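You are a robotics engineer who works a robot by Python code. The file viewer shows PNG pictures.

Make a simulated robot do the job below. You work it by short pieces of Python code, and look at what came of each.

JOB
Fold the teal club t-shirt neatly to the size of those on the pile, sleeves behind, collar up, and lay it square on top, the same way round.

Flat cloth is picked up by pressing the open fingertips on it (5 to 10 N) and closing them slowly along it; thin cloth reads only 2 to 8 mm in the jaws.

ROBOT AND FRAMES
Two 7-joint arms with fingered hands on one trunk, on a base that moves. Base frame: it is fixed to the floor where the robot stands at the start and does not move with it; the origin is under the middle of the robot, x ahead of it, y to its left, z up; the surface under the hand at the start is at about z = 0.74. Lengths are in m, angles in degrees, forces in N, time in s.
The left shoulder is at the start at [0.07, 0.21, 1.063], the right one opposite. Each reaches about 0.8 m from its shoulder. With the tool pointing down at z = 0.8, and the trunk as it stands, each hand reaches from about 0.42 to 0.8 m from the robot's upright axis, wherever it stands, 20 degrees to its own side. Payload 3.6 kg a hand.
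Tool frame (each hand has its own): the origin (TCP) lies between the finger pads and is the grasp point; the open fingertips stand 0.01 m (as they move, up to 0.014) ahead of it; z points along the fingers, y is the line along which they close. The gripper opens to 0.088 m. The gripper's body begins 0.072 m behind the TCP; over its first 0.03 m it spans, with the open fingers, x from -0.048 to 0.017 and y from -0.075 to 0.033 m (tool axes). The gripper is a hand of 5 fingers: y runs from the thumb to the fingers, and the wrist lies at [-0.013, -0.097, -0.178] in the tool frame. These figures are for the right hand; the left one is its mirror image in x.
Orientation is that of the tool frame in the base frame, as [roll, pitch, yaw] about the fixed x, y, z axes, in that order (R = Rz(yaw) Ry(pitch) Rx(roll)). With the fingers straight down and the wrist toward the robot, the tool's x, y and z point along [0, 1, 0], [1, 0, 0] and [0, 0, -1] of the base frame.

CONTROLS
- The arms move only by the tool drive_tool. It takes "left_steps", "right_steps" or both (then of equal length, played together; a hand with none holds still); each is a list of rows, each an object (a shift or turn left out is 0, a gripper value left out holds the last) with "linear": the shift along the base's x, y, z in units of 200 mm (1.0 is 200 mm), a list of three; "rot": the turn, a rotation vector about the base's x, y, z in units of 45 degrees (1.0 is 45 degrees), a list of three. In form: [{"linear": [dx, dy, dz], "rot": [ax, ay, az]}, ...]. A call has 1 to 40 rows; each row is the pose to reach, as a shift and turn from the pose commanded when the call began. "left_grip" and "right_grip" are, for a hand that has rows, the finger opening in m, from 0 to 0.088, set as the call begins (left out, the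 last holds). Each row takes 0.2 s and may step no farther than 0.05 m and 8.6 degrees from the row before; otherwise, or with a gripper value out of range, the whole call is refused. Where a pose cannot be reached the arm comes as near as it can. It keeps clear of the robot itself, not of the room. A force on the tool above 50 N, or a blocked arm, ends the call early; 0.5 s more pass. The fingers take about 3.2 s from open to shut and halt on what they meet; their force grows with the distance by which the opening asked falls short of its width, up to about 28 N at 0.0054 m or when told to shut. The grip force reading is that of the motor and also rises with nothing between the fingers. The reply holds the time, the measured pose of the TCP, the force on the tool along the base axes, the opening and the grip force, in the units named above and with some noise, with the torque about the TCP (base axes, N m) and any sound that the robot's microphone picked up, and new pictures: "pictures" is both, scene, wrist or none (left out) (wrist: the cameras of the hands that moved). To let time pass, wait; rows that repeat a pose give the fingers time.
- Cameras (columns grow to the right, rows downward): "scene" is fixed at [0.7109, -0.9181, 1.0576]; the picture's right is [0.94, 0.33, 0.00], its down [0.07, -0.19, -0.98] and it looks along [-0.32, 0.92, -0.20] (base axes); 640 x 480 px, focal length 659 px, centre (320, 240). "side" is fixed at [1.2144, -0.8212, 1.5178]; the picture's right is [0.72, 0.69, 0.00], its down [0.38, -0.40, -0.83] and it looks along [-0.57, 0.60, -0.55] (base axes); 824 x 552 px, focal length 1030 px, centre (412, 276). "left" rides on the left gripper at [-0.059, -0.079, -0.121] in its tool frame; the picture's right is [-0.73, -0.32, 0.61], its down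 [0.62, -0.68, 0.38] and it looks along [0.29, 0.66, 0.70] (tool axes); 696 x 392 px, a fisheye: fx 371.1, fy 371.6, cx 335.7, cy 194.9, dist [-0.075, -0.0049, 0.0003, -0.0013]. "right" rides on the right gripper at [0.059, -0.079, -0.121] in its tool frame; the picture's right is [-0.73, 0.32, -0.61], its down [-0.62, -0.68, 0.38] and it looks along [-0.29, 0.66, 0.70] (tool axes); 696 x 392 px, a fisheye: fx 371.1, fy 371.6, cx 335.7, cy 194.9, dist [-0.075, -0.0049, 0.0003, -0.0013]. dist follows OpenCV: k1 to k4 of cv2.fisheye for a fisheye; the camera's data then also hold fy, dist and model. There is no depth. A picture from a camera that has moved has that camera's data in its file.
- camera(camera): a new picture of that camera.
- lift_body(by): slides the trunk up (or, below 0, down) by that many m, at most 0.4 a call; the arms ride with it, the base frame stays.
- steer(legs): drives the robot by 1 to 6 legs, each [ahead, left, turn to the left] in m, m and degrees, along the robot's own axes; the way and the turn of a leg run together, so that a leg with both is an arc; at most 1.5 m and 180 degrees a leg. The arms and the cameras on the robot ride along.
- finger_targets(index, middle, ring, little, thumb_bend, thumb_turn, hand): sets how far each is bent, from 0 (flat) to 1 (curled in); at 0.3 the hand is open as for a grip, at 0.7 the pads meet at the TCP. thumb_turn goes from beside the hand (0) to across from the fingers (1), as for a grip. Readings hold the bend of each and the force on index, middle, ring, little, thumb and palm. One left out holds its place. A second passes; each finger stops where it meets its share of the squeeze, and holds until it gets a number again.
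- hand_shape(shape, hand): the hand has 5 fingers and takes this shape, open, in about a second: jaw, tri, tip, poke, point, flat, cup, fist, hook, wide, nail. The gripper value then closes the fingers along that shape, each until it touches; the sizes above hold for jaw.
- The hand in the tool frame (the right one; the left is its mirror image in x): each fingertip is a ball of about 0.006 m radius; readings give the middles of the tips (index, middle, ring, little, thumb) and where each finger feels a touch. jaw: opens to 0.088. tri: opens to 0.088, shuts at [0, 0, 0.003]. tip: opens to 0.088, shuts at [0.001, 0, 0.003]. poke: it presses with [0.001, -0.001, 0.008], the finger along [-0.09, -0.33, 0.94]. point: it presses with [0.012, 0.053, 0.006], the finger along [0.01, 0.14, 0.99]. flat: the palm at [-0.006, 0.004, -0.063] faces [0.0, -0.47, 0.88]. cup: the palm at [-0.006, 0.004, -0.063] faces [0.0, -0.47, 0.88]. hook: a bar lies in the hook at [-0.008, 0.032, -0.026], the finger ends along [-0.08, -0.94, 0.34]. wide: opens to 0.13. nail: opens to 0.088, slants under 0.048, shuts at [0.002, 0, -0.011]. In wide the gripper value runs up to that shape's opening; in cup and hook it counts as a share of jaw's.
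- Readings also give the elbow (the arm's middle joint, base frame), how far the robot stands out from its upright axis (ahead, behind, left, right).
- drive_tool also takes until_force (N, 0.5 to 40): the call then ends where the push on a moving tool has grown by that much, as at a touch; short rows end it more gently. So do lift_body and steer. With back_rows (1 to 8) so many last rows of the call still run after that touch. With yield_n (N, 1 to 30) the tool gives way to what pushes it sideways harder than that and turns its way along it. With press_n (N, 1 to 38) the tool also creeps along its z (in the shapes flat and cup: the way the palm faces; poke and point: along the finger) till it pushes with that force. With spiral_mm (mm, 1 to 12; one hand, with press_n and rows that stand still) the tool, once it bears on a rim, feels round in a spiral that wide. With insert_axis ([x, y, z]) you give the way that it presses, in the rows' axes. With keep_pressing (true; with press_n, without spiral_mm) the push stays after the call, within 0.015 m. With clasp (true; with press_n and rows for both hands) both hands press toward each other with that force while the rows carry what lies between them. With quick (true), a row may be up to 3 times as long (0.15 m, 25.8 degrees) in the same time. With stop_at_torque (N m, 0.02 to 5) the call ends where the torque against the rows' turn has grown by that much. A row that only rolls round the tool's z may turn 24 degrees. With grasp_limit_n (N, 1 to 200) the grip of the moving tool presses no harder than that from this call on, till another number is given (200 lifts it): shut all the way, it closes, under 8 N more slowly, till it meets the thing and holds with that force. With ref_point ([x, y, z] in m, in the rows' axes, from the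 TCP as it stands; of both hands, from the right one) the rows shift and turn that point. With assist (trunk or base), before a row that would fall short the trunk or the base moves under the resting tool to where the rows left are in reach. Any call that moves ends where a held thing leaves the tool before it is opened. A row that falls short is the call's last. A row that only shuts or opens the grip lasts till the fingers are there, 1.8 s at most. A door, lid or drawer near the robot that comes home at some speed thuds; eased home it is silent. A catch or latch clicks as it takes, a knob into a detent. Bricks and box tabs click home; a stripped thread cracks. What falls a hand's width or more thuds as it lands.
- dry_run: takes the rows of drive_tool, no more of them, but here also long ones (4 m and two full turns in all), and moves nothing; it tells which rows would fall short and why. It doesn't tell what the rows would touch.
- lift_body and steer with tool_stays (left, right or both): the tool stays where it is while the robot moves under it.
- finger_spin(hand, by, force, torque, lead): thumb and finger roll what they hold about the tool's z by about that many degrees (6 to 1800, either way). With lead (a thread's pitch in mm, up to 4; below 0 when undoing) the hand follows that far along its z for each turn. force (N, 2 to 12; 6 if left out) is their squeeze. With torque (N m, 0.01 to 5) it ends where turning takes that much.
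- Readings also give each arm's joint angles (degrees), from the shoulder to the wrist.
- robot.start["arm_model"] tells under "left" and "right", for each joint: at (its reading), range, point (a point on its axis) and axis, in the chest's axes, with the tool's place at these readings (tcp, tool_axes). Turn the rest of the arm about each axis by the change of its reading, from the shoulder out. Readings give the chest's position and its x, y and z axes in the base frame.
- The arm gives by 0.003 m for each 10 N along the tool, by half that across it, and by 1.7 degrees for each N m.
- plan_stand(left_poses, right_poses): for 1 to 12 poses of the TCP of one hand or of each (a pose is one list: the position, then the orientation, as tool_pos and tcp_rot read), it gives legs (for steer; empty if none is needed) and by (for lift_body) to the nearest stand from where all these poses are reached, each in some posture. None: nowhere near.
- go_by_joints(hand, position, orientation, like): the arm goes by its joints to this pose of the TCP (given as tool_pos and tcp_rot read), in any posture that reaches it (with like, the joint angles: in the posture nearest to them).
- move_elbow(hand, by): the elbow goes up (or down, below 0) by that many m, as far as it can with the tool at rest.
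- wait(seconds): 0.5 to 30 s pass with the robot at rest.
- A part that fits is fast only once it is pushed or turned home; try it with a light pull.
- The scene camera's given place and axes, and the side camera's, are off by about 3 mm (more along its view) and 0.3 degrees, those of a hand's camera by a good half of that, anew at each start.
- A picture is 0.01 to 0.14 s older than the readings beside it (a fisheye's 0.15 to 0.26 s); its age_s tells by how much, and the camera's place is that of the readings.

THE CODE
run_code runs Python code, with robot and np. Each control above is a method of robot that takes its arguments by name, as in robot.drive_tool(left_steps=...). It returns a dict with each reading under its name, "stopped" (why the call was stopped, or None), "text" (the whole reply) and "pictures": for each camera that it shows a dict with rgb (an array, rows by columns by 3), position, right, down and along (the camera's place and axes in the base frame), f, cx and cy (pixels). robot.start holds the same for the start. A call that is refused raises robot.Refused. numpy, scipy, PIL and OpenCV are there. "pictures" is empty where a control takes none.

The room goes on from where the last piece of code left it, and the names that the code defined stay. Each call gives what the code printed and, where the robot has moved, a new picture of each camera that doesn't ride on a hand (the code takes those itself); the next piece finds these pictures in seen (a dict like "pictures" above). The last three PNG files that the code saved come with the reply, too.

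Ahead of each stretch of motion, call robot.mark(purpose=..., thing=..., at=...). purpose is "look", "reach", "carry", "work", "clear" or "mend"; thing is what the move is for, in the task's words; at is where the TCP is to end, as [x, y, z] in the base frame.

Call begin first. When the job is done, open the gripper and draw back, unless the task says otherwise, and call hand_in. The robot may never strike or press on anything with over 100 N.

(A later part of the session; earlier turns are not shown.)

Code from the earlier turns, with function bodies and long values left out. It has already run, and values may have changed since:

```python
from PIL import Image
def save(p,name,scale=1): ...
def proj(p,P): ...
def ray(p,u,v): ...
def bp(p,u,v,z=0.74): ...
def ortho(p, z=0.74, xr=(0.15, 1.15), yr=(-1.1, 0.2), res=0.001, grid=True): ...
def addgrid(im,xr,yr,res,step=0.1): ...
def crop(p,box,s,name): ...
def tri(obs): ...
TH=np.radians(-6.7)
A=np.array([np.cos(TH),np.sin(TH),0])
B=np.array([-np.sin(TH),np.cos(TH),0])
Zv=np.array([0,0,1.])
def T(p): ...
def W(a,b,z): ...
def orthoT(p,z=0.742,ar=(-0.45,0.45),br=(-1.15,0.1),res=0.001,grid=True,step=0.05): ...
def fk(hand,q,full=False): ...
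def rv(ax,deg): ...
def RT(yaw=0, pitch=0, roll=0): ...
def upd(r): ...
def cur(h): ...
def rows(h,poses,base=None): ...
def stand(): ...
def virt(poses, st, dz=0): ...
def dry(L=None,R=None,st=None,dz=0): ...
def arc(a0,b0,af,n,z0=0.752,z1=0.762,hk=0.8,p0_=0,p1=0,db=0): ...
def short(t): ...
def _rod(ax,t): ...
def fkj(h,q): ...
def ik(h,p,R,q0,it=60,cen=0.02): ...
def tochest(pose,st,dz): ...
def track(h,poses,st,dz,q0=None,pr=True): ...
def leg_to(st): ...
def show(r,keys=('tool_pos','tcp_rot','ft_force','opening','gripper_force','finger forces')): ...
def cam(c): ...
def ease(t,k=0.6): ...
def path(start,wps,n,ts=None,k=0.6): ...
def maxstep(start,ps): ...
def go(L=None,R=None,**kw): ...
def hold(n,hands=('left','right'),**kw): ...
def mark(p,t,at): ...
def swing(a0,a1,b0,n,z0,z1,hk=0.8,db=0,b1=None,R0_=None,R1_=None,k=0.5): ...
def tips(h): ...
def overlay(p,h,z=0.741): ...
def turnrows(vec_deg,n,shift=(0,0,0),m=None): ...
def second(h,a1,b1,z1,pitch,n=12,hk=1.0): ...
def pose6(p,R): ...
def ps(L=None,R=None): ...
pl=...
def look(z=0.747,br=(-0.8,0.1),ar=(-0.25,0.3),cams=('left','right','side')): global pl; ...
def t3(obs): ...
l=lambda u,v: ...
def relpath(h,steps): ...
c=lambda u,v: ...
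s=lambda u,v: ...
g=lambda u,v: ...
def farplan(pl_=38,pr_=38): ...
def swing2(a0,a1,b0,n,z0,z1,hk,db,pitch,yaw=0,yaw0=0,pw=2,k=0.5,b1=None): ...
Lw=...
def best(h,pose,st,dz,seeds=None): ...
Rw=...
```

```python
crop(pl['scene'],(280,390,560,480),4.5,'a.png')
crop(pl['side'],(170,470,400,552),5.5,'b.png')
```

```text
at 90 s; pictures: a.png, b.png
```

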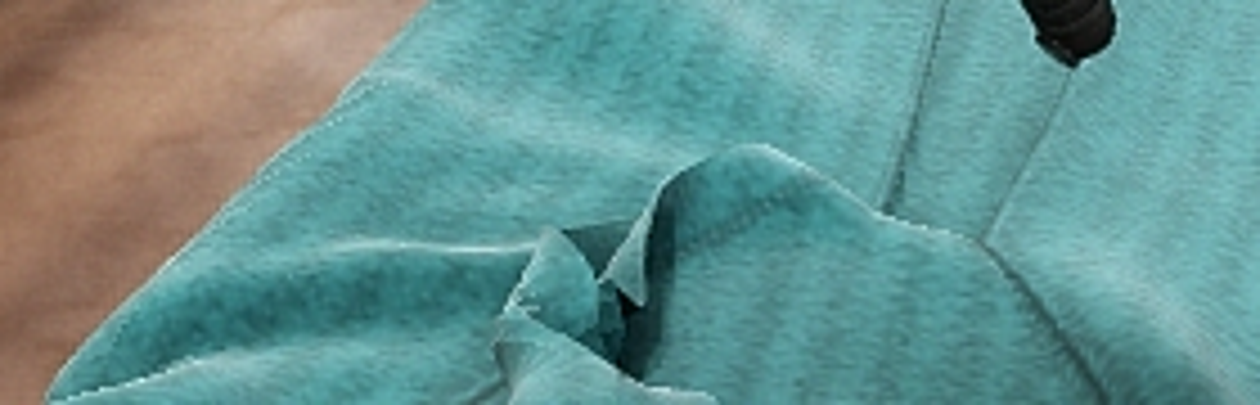

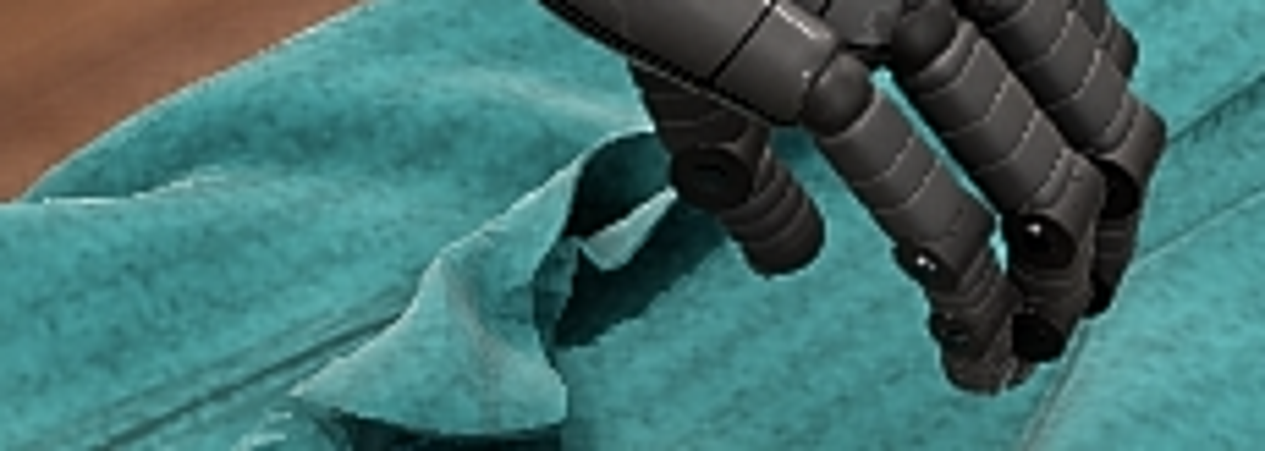

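```python
def RA(yaw,tilt): # tilt about the table's a axis; positive: fingers point toward +b (wrist toward the collar end)
    return rv(A,tilt)@RT(yaw=yaw)
print((RA(0,30)[:,2]@B))
def seq(h,items,q0):
    q=np.array(q0,float)
    for pose,st,dz in items:
        q,e,mg,P=ik(h,*tochest(pose,st,dz),q)
        print(h[0],T(pose[0]).round(3),st,dz,q.round(0),'err %.3f mg %.0f'%(e,mg),'elb',P[3].round(2),'wr',P[5].round(2))
S3=(-0.43,-0.40,38);S3b=(-0.43,-0.66,38);S4=(-0.51,-0.88,35)
for h,a,yw,q0 in (('left',-0.118,-85,[66,45,-92,87,102,-44,-80]),('right',0.098,75,[69,9,-91,50,50,-44,20])):
    seq(h,[((W(a,-0.034,0.87),RA(yw,0)),S3,.07),((W(a,-0.034,0.755),RA(yw,0)),S3,.07),((W(a,-0.14,0.87),RA(yw,5)),S3,.07),((W(a,-0.26,0.97),RA(yw,20)),S3,.07),
      ((W(a,-0.52,0.97),RA(yw,20)),S3b,.07),((W(a,-0.52,0.97),RA(yw,20)),S4,.07),((W(a,-0.60,0.87),RA(yw,30)),S4,.07),((W(a,-0.66,0.775),RA(yw,36)),S4,.07)],q0)
for st in ((-0.51,-0.88,35),(-0.50,-0.90,42),(-0.50,-0.86,25),(-0.47,-0.90,45)):
  for dz in (0.07,0.12):
    print('pick',st,dz,[best('left',(W(-0.09,-0.665,0.758),RT(yaw=y)),st,dz)[:2] for y in (50,65,80)],[best('right',(W(0.085,-0.665,0.758),RT(yaw=y)),st,dz)[:2] for y in (90,105,120)])
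```

```text
0.5
l [-0.118 -0.034  0.87 ] (-0.43, -0.4, 38) 0.07 [  88.   36. -102.   86.  127.  -69.  -84.] err 0.000 mg 12 elb [ 0.33  0.37 -0.02] wr [ 0.53  0.17 -0.08]
l [-0.118 -0.034  0.755] (-0.43, -0.4, 38) 0.07 [ 72.  32. -99.  75. 119. -65. -92.] err 0.000 mg 16 elb [ 0.33  0.35 -0.09] wr [ 0.53  0.17 -0.2 ]
l [-0.118 -0.14   0.87 ] (-0.43, -0.4, 38) 0.07 [  88.   30. -101.  102.  113.  -60.  -60.] err 0.000 mg 21 elb [ 0.35  0.34 -0.02] wr [ 0.46  0.07 -0.08]
l [-0.118 -0.26   0.97 ] (-0.43, -0.4, 38) 0.07 [ 111.    8. -102.  109.  114.  -60.  -30.] err 0.000 mg 21 elb [0.36 0.23 0.1 ] wr [ 0.35 -0.06  0.04]
l [-0.118 -0.52   0.97 ] (-0.43, -0.66, 38) 0.07 [ 111.    8. -102.  109.  114.  -59.  -30.] err 0.000 mg 22 elb [0.36 0.23 0.1 ] wr [ 0.35 -0.06  0.04]
l [-0.118 -0.52   0.97 ] (-0.51, -0.88, 35) 0.07 [ 109.   22. -112.   80.  126.  -72.  -73.] err 0.000 mg 9 elb [0.35 0.3  0.08] wr [0.55 0.09 0.04]
l [-0.118 -0.6    0.87 ] (-0.51, -0.88, 35) 0.07 [  99.   12. -114.   88.  105.  -63.  -50.] err 0.000 mg 18 elb [0.37 0.25 0.04] wr [ 0.48 -0.   -0.06]
l [-0.118 -0.66   0.775] (-0.51, -0.88, 35) 0.07 [  86.    1. -115.   82.   87.  -62.  -37.] err 0.000 mg 19 elb [ 0.37  0.19 -0.03] wr [ 0.44 -0.07 -0.16]
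r [ 0.098 -0.034  0.87 ] (-0.43, -0.4, 38) 0.07 [ 77.  23. -85.  71.  71. -50.  14.] err 0.000 mg 31 elb [ 0.36 -0.3  -0.06] wr [ 0.57 -0.11 -0.08]
r [ 0.098 -0.034  0.755] (-0.43, -0.4, 38) 0.07 [ 65.  17. -82.  58.  65. -40.   7.] err 0.000 mg 40 elb [ 0.34 -0.27 -0.13] wr [ 0.57 -0.11 -0.2 ]
r [ 0.098 -0.14   0.87 ] (-0.43, -0.4, 38) 0.07 [ 70.  45. -80.  97.  65. -47.  19.] err 0.000 mg 34 elb [ 0.29 -0.41 -0.07] wr [ 0.5  -0.2  -0.09]
r [ 0.098 -0.26   0.97 ] (-0.43, -0.4, 38) 0.07 [ 67.  76. -70. 119.  83. -34.   8.] err 0.000 mg 25 elb [ 0.16 -0.5  -0.03] wr [ 0.4  -0.33 -0.03]
r [ 0.098 -0.52   0.97 ] (-0.43, -0.66, 38) 0.07 [ 65.  76. -67. 119.  83. -35.   8.] err 0.000 mg 25 elb [ 0.16 -0.5  -0.03] wr [ 0.4  -0.33 -0.03]
r [ 0.098 -0.52   0.97 ] (-0.51, -0.88, 35) 0.07 [ 76.  24. -68.  63.  83. -42.  -8.] err 0.000 mg 39 elb [ 0.35 -0.31 -0.06] wr [ 0.61 -0.17 -0.03]
r [ 0.098 -0.6    0.87 ] (-0.51, -0.88, 35) 0.07 [ 53.  38. -58.  76.  92. -28. -27.] err 0.000 mg 53 elb [ 0.28 -0.38 -0.14] wr [ 0.55 -0.25 -0.16]
r [ 0.098 -0.66   0.775] (-0.51, -0.88, 35) 0.07 [ 29.  31. -30.  68. 106. -35. -64.] err 0.000 mg 46 elb [ 0.22 -0.35 -0.22] wr [ 0.51 -0.31 -0.27]
pick (-0.51, -0.88, 35) 0.07 [(np.float64(0.0), -11), (np.float64(0.0), -8), (np.float64(0.0), -4)] [(np.float64(0.0), -40), (np.float64(0.0), -28), (np.float64(0.0), -16)]
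pick (-0.51, -0.88, 35) 0.12 [(np.float64(0.0), -10), (np.float64(0.0), -7), (np.float64(0.0), -3)] [(np.float64(0.0), -42), (np.float64(0.0), -28), (np.float64(0.002), -9)]
pick (-0.5, -0.9, 42) 0.07 [(np.float64(0.0), -11), (np.float64(0.0), -7), (np.float64(0.0), -2)] [(np.float64(0.0), -44), (np.float64(0.0), -33), (np.float64(0.0), -21)]
pick (-0.5, -0.9, 42) 0.12 [(np.float64(0.0), -11), (np.float64(0.0), -7), (np.float64(0.0), -3)] [(np.float64(0.0), -47), (np.float64(0.0), -34), (np.float64(0.0), -21)]
pick (-0.5, -0.86, 25) 0.07 [(np.float64(0.0), -11), (np.float64(0.0), -9), (np.float64(0.0), -6)] [(np.float64(0.0), -36), (np.float64(0.0), -25), (np.float64(0.0), -9)]
pick (-0.5, -0.86, 25) 0.12 [(np.float64(0.0), -10), (np.float64(0.0), -8), (np.float64(0.0), -5)] [(np.float64(0.0), -38), (np.float64(0.0), -24), (np.float64(0.022), -14)]
pick (-0.47, -0.9, 45) 0.07 [(np.float64(0.0), -11), (np.float64(0.0), -6), (np.float64(0.0), -2)] [(np.float64(0.0), -49), (np.float64(0.0), -39), (np.float64(0.0), -27)]
pick (-0.47, -0.9, 45) 0.12 [(np.float64(0.0), -10), (np.float64(0.0), -6), (np.float64(0.0), -2)] [(np.float64(0.0), -53), (np.float64(0.0), -41), (np.float64(0.0), -28)]
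at 90 s; pictures: none, as the robot has not moved
```

```python
mark('reach','both hem corners of the teal t-shirt',W(0.098,-0.034,0.755))
lg=leg_to(S3);print(lg)
r=upd(robot.steer(legs=[lg]));show(r)
c,h=stand();st=(*T(c)[:2],h-np.degrees(TH))
tgt=(W(-0.118,-0.034,0.875),RT(yaw=-85))
ql,e,mg,P=ik('left',*tochest(tgt,st,0.07),[88,36,-102,86,127,-69,-84]);print(ql,e,mg)
# what a straight joint move would do
q0=np.array(r['left_joint angles']);M=rv(Zv,h);ch=np.array(r['chest position'])
for t in np.linspace(0,1,11):
    p,Rr,P,_=fkj('left',q0+(ql-q0)*t);print(round(t,1),T(ch+M@p).round(3),(M@Rr)[:,2].round(2),'wr',T(ch+M@P[5]).round(2),'el',T(ch+M@P[3]).round(2))
L=path(cur('left'),[tgt],16);print(dry(L)['text'])
```

```text
[-0.061409691340469086, -0.050544008811344035, 37.9]
t 92.5 stopped None stand [-0.434 -0.402] 38.5 chest z 1.1341
left T [-0.3168  0.0791  0.8503] rot [  0.1 -10.2  13.5] F [-0.3, 0.0, -0.2] op 0.0314 gf 0.1 ff [0.0, 0.0, 0.0, 0.0, 0.0, 0.0] q [ -55.   75.   32.  133. -127.   33. -162.]
right T [ 0.023  -0.2384  0.8507] rot [ 5.1 -9.5 73.2] F [0.0, 0.2, -0.3] op 0.032 gf 0.1 ff [0.0, 0.1, 0.0, 0.0, 0.0, 0.0] q [  90.   63. -117.  127.   30.  -35.   61.]
[  88.724    34.7574 -102.8589   84.7639  128.291   -69.2976  -85.0053] 3.0668750061388837e-16 11.702381759560836
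0.0 [-0.32   0.079  0.851] [ 0.18  0.02 -0.98] wr [-0.45  0.06  1.01] el [-0.73  0.02  1.08]
0.1 [-0.277  0.049  0.876] [ 0.43 -0.46 -0.78] wr [-0.44  0.08  0.99] el [-0.72  0.01  1.05]
0.2 [-0.232  0.055  0.921] [ 0.68 -0.66 -0.31] wr [-0.43  0.08  0.97] el [-0.71  0.01  1.01]
0.3 [-0.196  0.091  0.954] [ 0.82 -0.54  0.18] wr [-0.4   0.09  0.95] el [-0.68  0.02  0.99]
0.4 [-0.162  0.134  0.953] [ 0.87 -0.18  0.46] wr [-0.36  0.09  0.94] el [-0.64  0.03  0.97]
0.5 [-0.122  0.155  0.919] [0.89 0.19 0.42] wr [-0.31  0.08  0.93] el [-0.6   0.04  0.96]
0.6 [-0.081  0.139  0.871] [0.9  0.41 0.12] wr [-0.26  0.07  0.94] el [-0.55  0.06  0.96]
0.7 [-0.057  0.094  0.83 ] [ 0.86  0.42 -0.29] wr [-0.21  0.06  0.96] el [-0.5   0.07  0.98]
0.8 [-0.059  0.039  0.812] [ 0.68  0.3  -0.67] wr [-0.17  0.06  0.98] el [-0.46  0.09  1.02]
0.9 [-0.084 -0.007  0.827] [ 0.36  0.15 -0.92] wr [-0.14  0.05  1.01] el [-0.42  0.09  1.07]
1.0 [-0.116 -0.035  0.876] [ 0.  0. -1.] wr [-0.11  0.06  1.05] el [-0.4   0.09  1.12]
left hand would fall short: row 4, 5, 6, 7, 8, 9, 10, 11, 12, 13, 14, 15, 16 (row 4: joint 1, 7 at its end (1 is at the shoulder); short by 0.013 m and 6.0 degrees; another posture of the arm reaches the last pose; with assist the robot looks for a place from which the rows are in reach)
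left fingertips at the last pose, as now bent (base frame): [[0.585, 0.045, 0.872], [0.599, 0.045, 0.872], [0.613, 0.043, 0.875], [0.626, 0.042, 0.885], [0.591, 0.09, 0.872]]
at 93 s; pictures: scene, side
```

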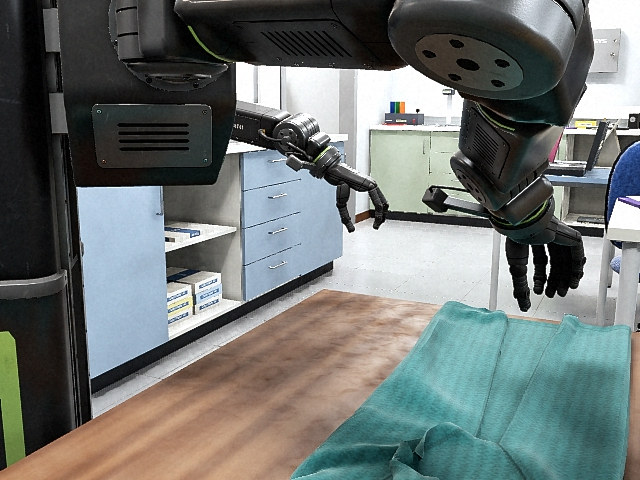

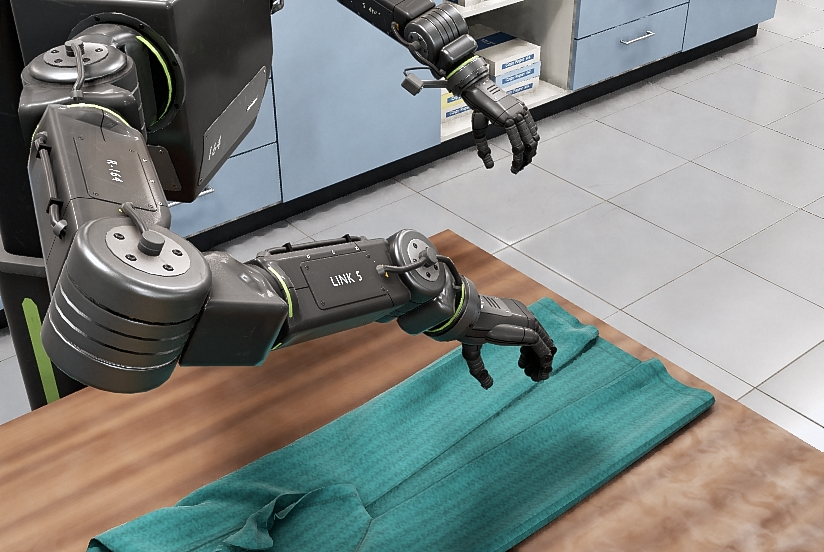

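```python
p6=pose6(*tgt)
r=upd(robot.go_by_joints(hand='left',position=p6[:3],orientation=p6[3:],like=[float(x) for x in ql]));show(r)
p5=cam('left');save(p5,'a.png',2)
Image.fromarray(orthoT(p5,z=0.765,br=(-1.25,0.05),ar=(-0.45,0.25))).save('b.png')
```

```text
t 97.6 stopped None stand [-0.434 -0.402] 38.4 chest z 1.1338
left T [-0.1178 -0.0345  0.8748] rot [ -0.1  -0.1 -85.1] F [-0.3, 0.4, 0.1] op 0.0314 gf 0.1 ff [0.0, 0.1, 0.0, 0.0, 0.0, 0.0] q [ 85.  37. -98.  87. 124. -71. -83.]
right T [ 0.024  -0.2389  0.8502] rot [ 5.2 -9.5 73.3] F [-0.1, 0.3, 0.1] op 0.032 gf 0.0 ff [0.0, 0.1, 0.0, 0.0, 0.1, 0.1] q [  90.   63. -117.  128.   30.  -35.   61.]
at 98 s; pictures: scene, side, a.png, b.png
```

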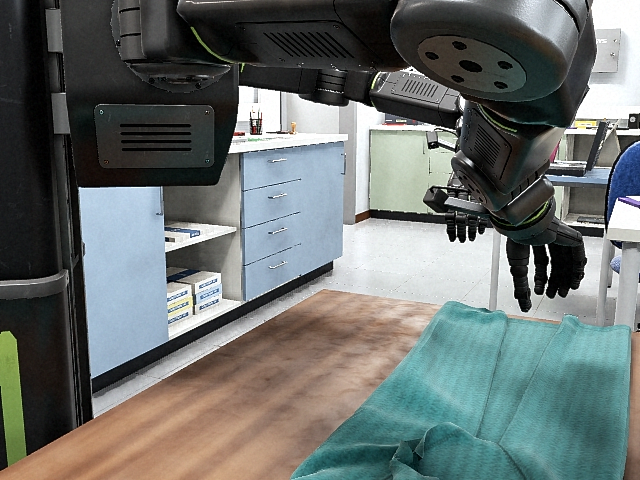

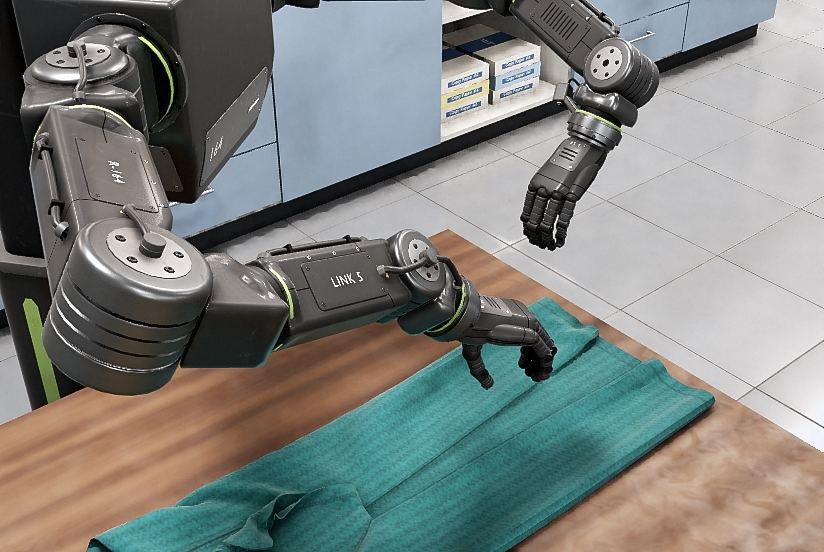

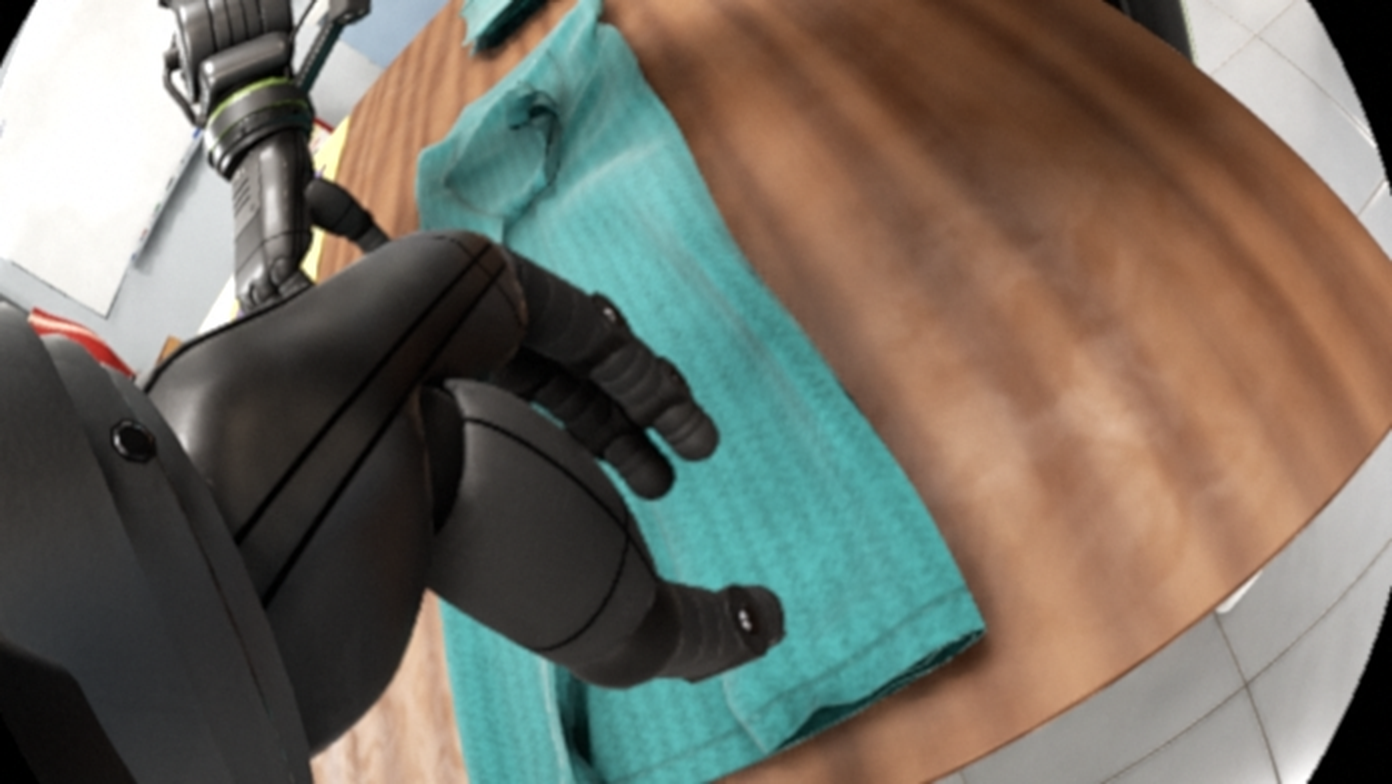

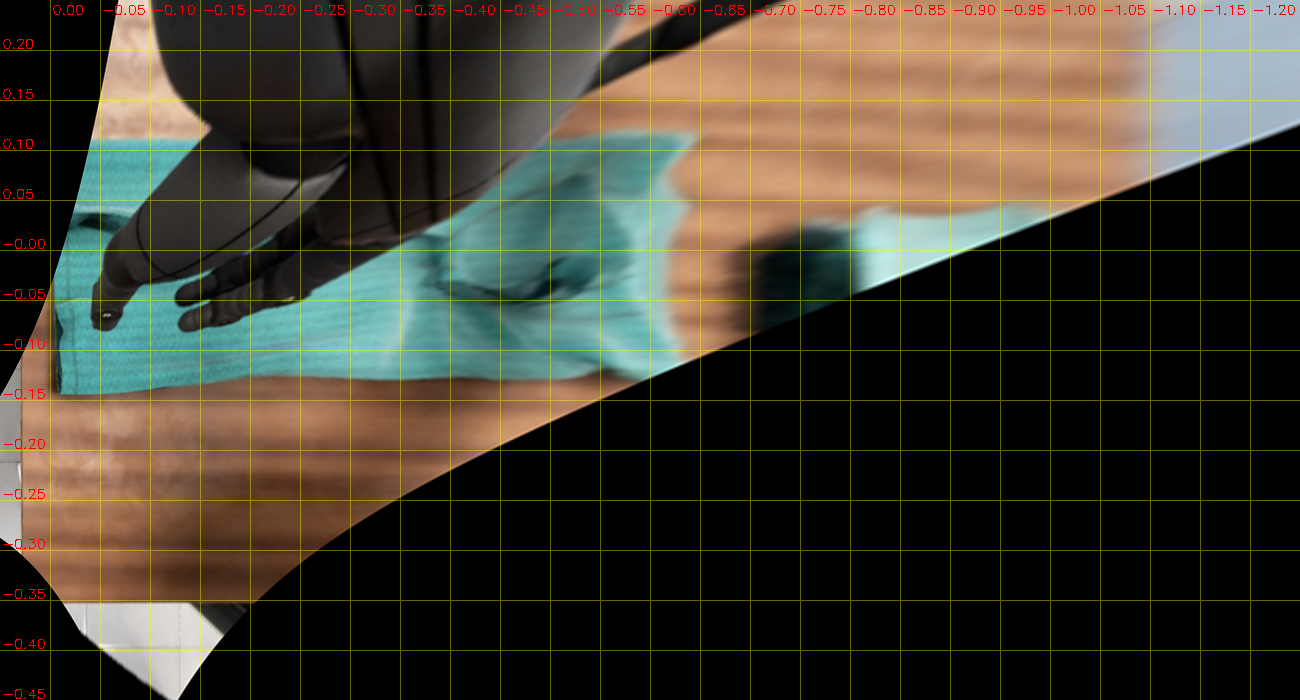

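```python
L=path(cur('left'),[(W(-0.118,-0.034,0.79),RT(yaw=-85))],10)
R=path(cur('right'),[(W(0.088,-0.06,0.822),RT(yaw=75,pitch=2)),(W(0.097,-0.034,0.785),RT(yaw=75))],10)
t=dry(L+[(W(-0.118,-0.034,0.752),RT(yaw=-85))],R+[(W(0.097,-0.034,0.752),RT(yaw=75))])['text'];print(short(t),maxstep(cur('left'),L),maxstep(cur('right'),R))
if 'fall short' not in t:
    r=go(L,R,left_grip=0.038,right_grip=0.038);look(z=0.746,ar=(-0.2,0.2),br=(-0.3,0.1),cams=('left','right'))
    overlay(pl['left'],'left',0.745).save('a.png');overlay(pl['right'],'right',0.745).save('b.png');print(r['left_torque'],r['right_torque'])
```

```text
every row is in reach (np.float64(0.0113), np.float64(0.0)) (np.float64(0.0312), np.float64(1.4))
t 100.7 stopped None stand [-0.434 -0.402] 38.4 chest z 1.1344
left T [-0.1188 -0.0329  0.7898] rot [ -0.1  -0.1 -85.1] F [0.0, -0.1, 0.4] op 0.0366 gf 0.0 ff [0.0, 0.1, 0.1, 0.0, 0.1, 0.0] q [  77.   34. -100.   80.  121.  -66.  -90.]
right T [ 0.0964 -0.0332  0.7845] rot [ 0.1 -0.2 75. ] F [-0.1, -0.4, 0.1] op 0.0373 gf 0.0 ff [0.1, 0.1, 0.0, 0.0, 0.0, 0.1] q [  87.   16. -121.   64.   89.  -24.   20.]
[0.05, -0.02, 0.0] [0.03, 0.0, 0.0]
at 101 s; pictures: scene, side, c.png, a.png, b.png
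```

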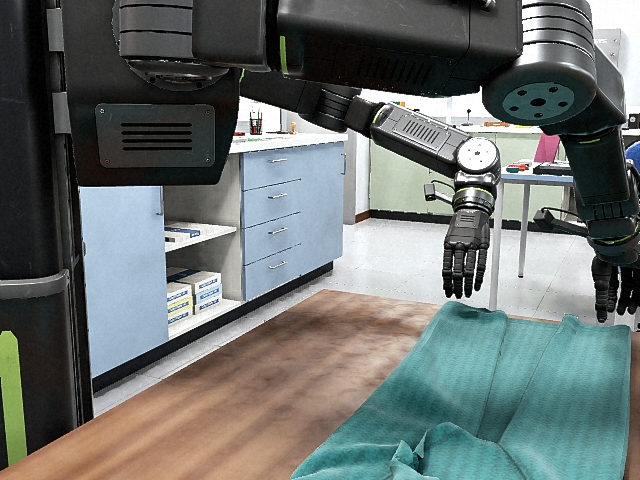

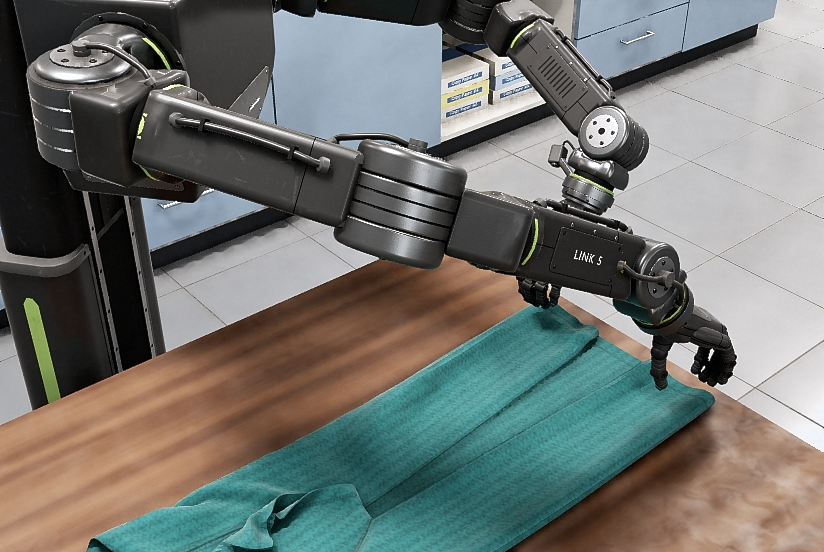

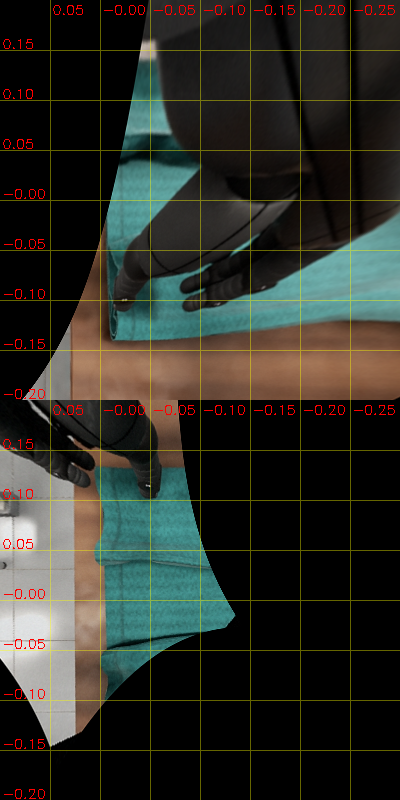

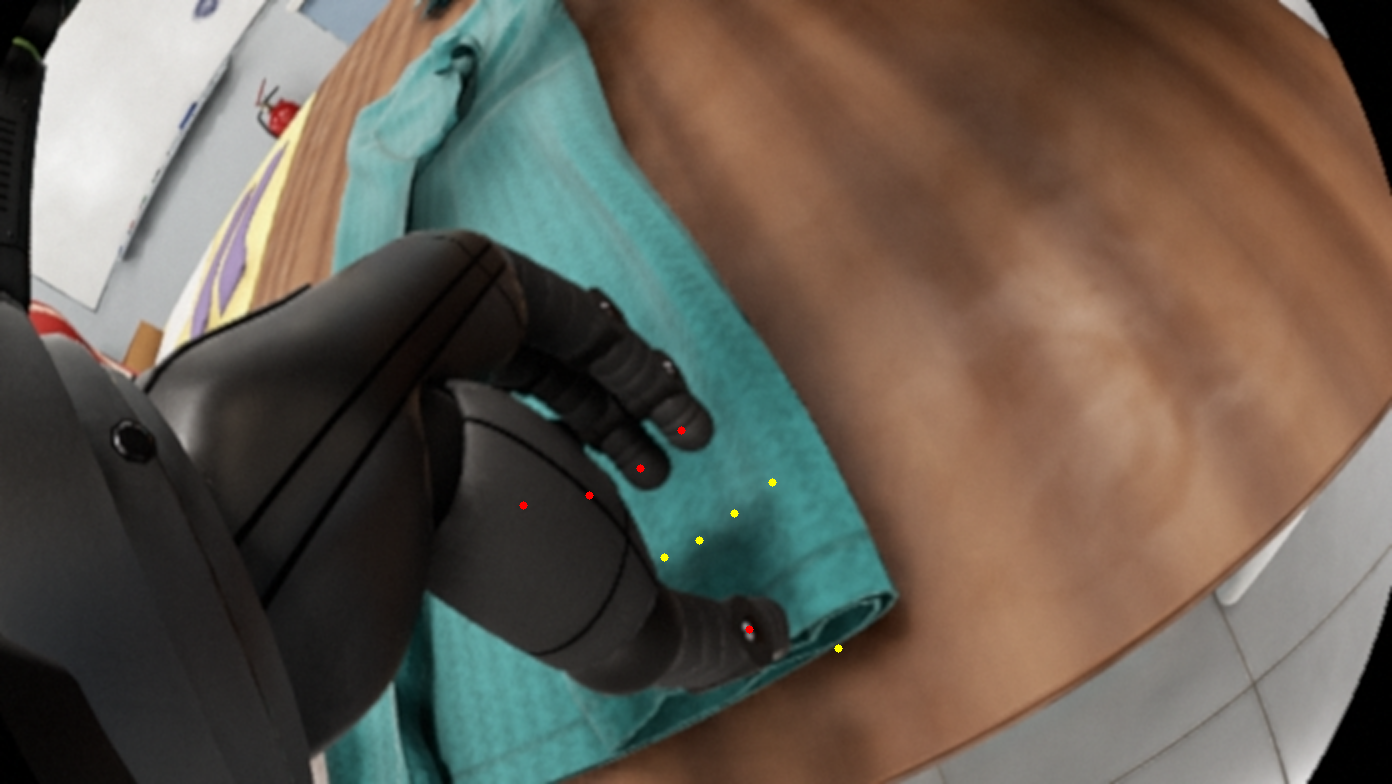

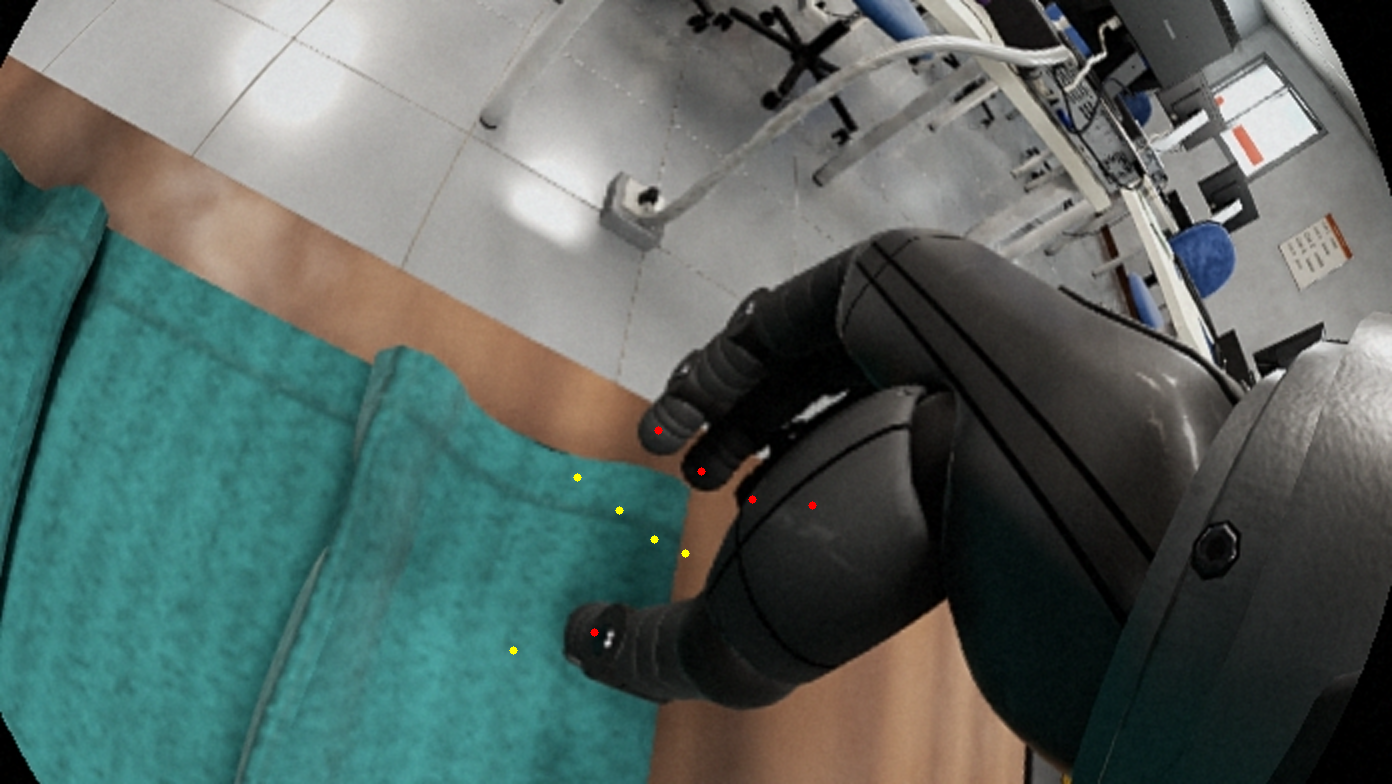

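```python
L=path(cur('left'),[(W(-0.118,-0.042,0.759),RT(yaw=-85,pitch=0.3))],4)
R=path(cur('right'),[(W(0.097,-0.038,0.759),RT(yaw=75,pitch=0.3))],4)
r=go(L,R);r=hold(6,press_n=8);print(r['left_torque'],r['right_torque'])
pa={c:cam(c) for c in ('left','right')}
save(pa['left'],'a.png',2);save(pa['right'],'b.png',2)
```

```text
t 102.2 stopped None stand [-0.434 -0.402] 38.4 chest z 1.1344
left T [-0.1177 -0.0423  0.7592] rot [ -0.1  -0.1 -85.1] F [-0.2, 0.3, 1.0] op 0.0366 gf 0.2 ff [0.0, 0.0, 0.0, 0.0, 0.1, 0.0] q [  73.   32. -100.   78.  120.  -64.  -91.]
right T [ 0.0971 -0.0387  0.7596] rot [ 0.1 -0.2 75. ] F [-0.2, 0.1, 0.8] op 0.0373 gf 0.0 ff [0.0, 0.0, 0.0, 0.0, 0.0, 0.0] q [  84.   15. -121.   62.   88.  -22.   19.]
t 104.0 stopped None stand [-0.434 -0.402] 38.4 chest z 1.1345
left T [-0.118  -0.0425  0.7534] rot [  0.1  -0.1 -85.1] F [-0.8, 0.8, 8.0] op 0.0383 gf 0.1 ff [0.1, 0.1, 0.0, 0.1, 0.1, 0.0] q [  72.   31. -100.   76.  120.  -63.  -92.]
right T [ 0.097  -0.0385  0.7537] rot [ 0.2 -0.6 75.1] F [0.7, 0.3, 8.9] op 0.0389 gf 0.1 ff [0.0, 0.1, 0.1, 0.0, 0.0, 0.1] q [  82.   15. -120.   60.   88.  -21.   17.]
[0.06, -0.05, 0.04] [-0.03, 0.0, -0.01]
at 104 s; pictures: scene, side, a.png, b.png
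```

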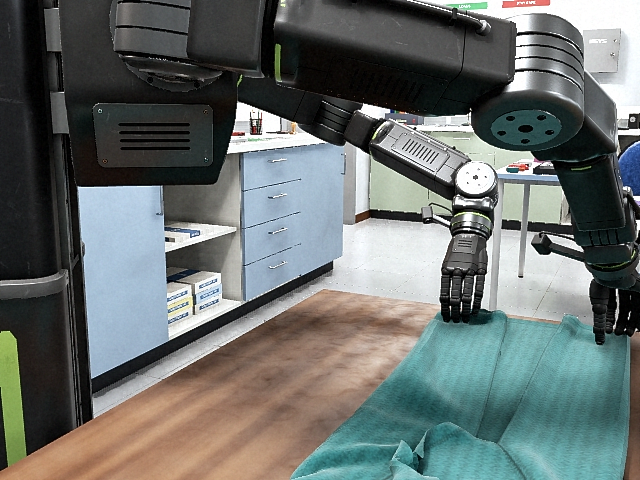

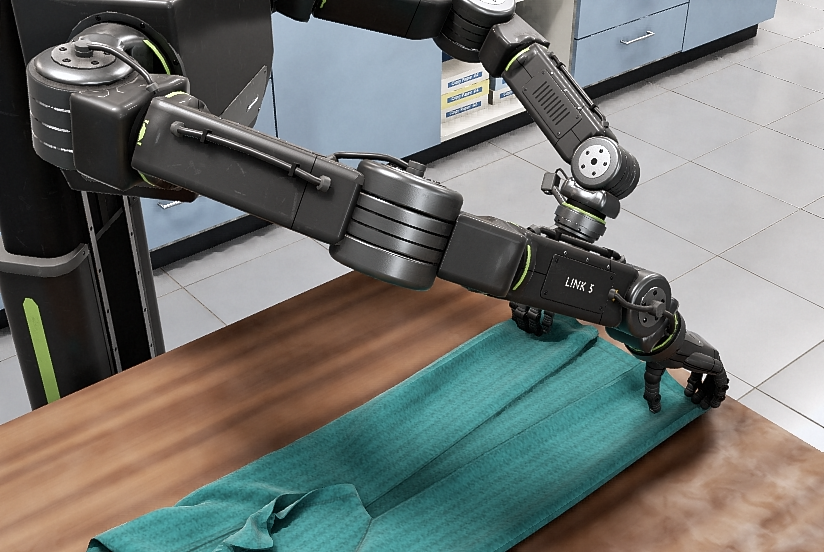

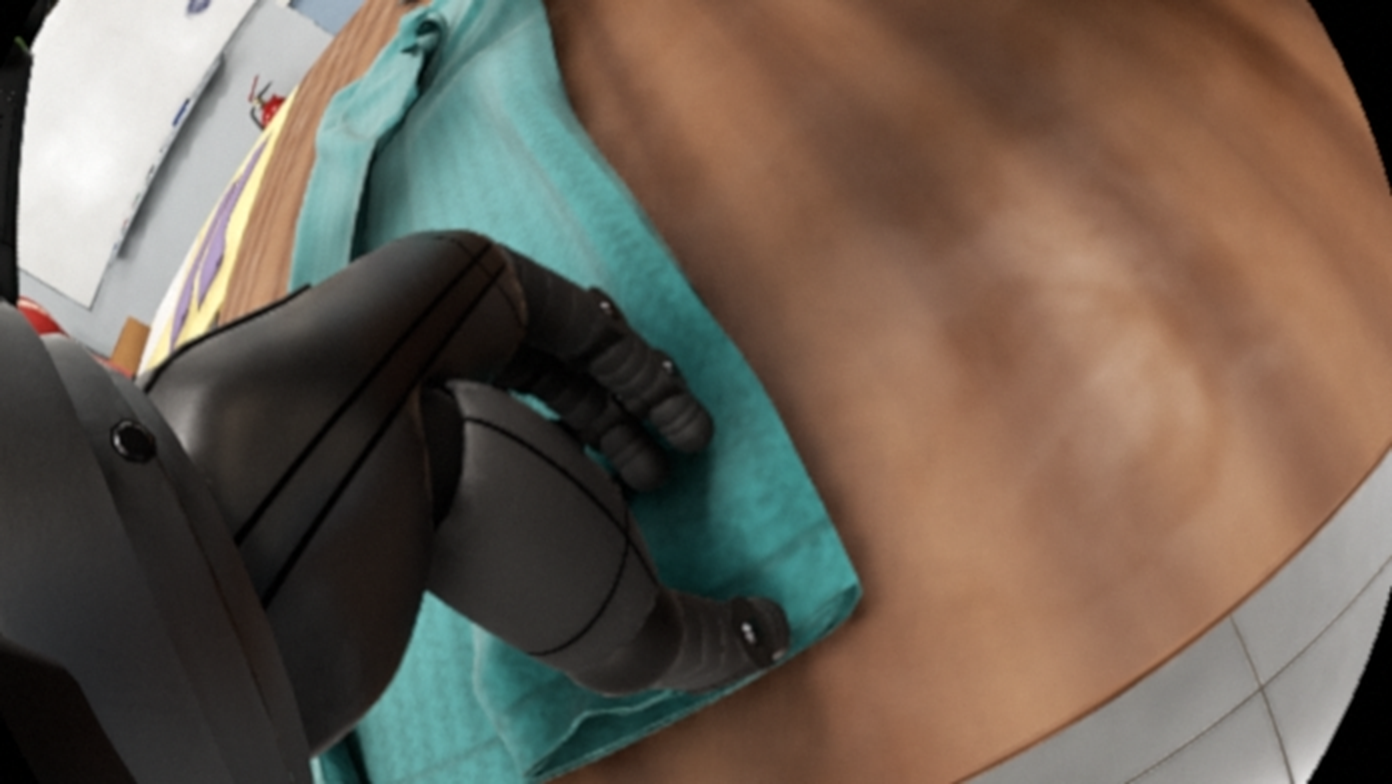

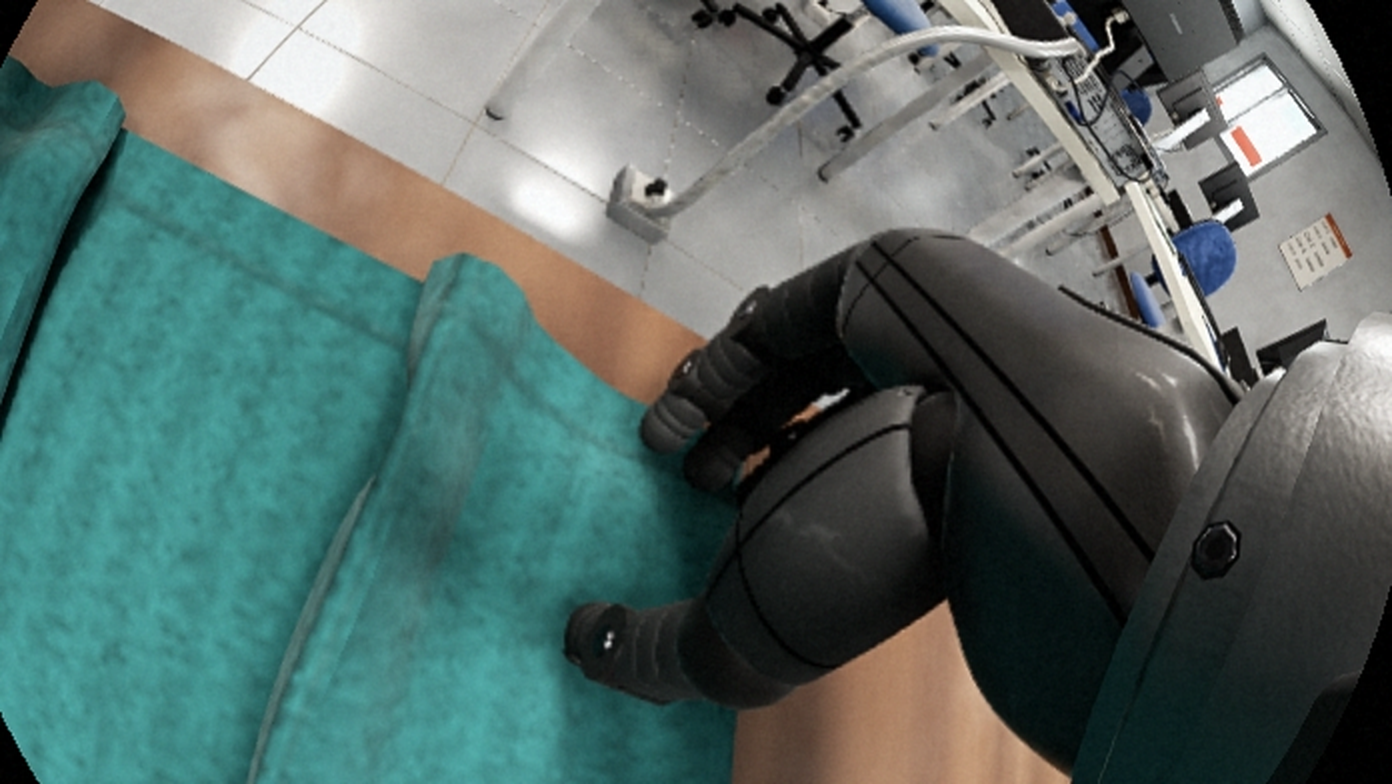

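```python
rl=turnrows((0,0,0),10,shift=rv(Zv,-85)@A*0.016,m=6)
rr=turnrows((0,0,0),10,shift=-rv(Zv,75)@A*0.016,m=6)
r=upd(robot.drive_tool(left_steps=rl,right_steps=rr,press_n=8,left_grip=0,right_grip=0,grasp_limit_n=20));show(r)
print(r['left_fingertips'],r['right_fingertips'])
pa={c:cam(c) for c in ('left','right')}
save(pa['left'],'a.png',2);save(pa['right'],'b.png',2)
```

```text
t 106.7 stopped None stand [-0.434 -0.402] 38.4 chest z 1.1345
left T [-0.1163 -0.0582  0.7541] rot [  0.1  -0.2 -85.1] F [-0.4, 0.5, 8.5] op 0.0 gf 19.8 ff [0.1, 0.1, 0.0, 0.0, 0.0, 0.1] q [  72.   31. -100.   79.  118.  -62.  -89.]
right T [ 0.0927 -0.054   0.7546] rot [ 0.1 -0.4 75.1] F [0.2, 0.3, 8.0] op 0.0 gf 20.0 ff [0.0, 0.0, 0.0, 0.0, 0.0, 0.0] q [  84.   18. -123.   66.   82.  -20.   25.]
[[-0.006, 0.0025, 0.0028], [0.0108, 0.0001, 0.0032], [0.0222, -0.0013, 0.0016], [0.0357, 0.0001, -0.0105], [0.0014, -0.0148, 0.0029]] [[0.0057, 0.0042, 0.0043], [-0.0106, 0.003, 0.003], [-0.0238, 0.0011, 0.0013], [-0.0362, 0.0006, -0.0113], [-0.0015, -0.0107, 0.0023]]
at 107 s; pictures: scene, side, a.png, b.png
```

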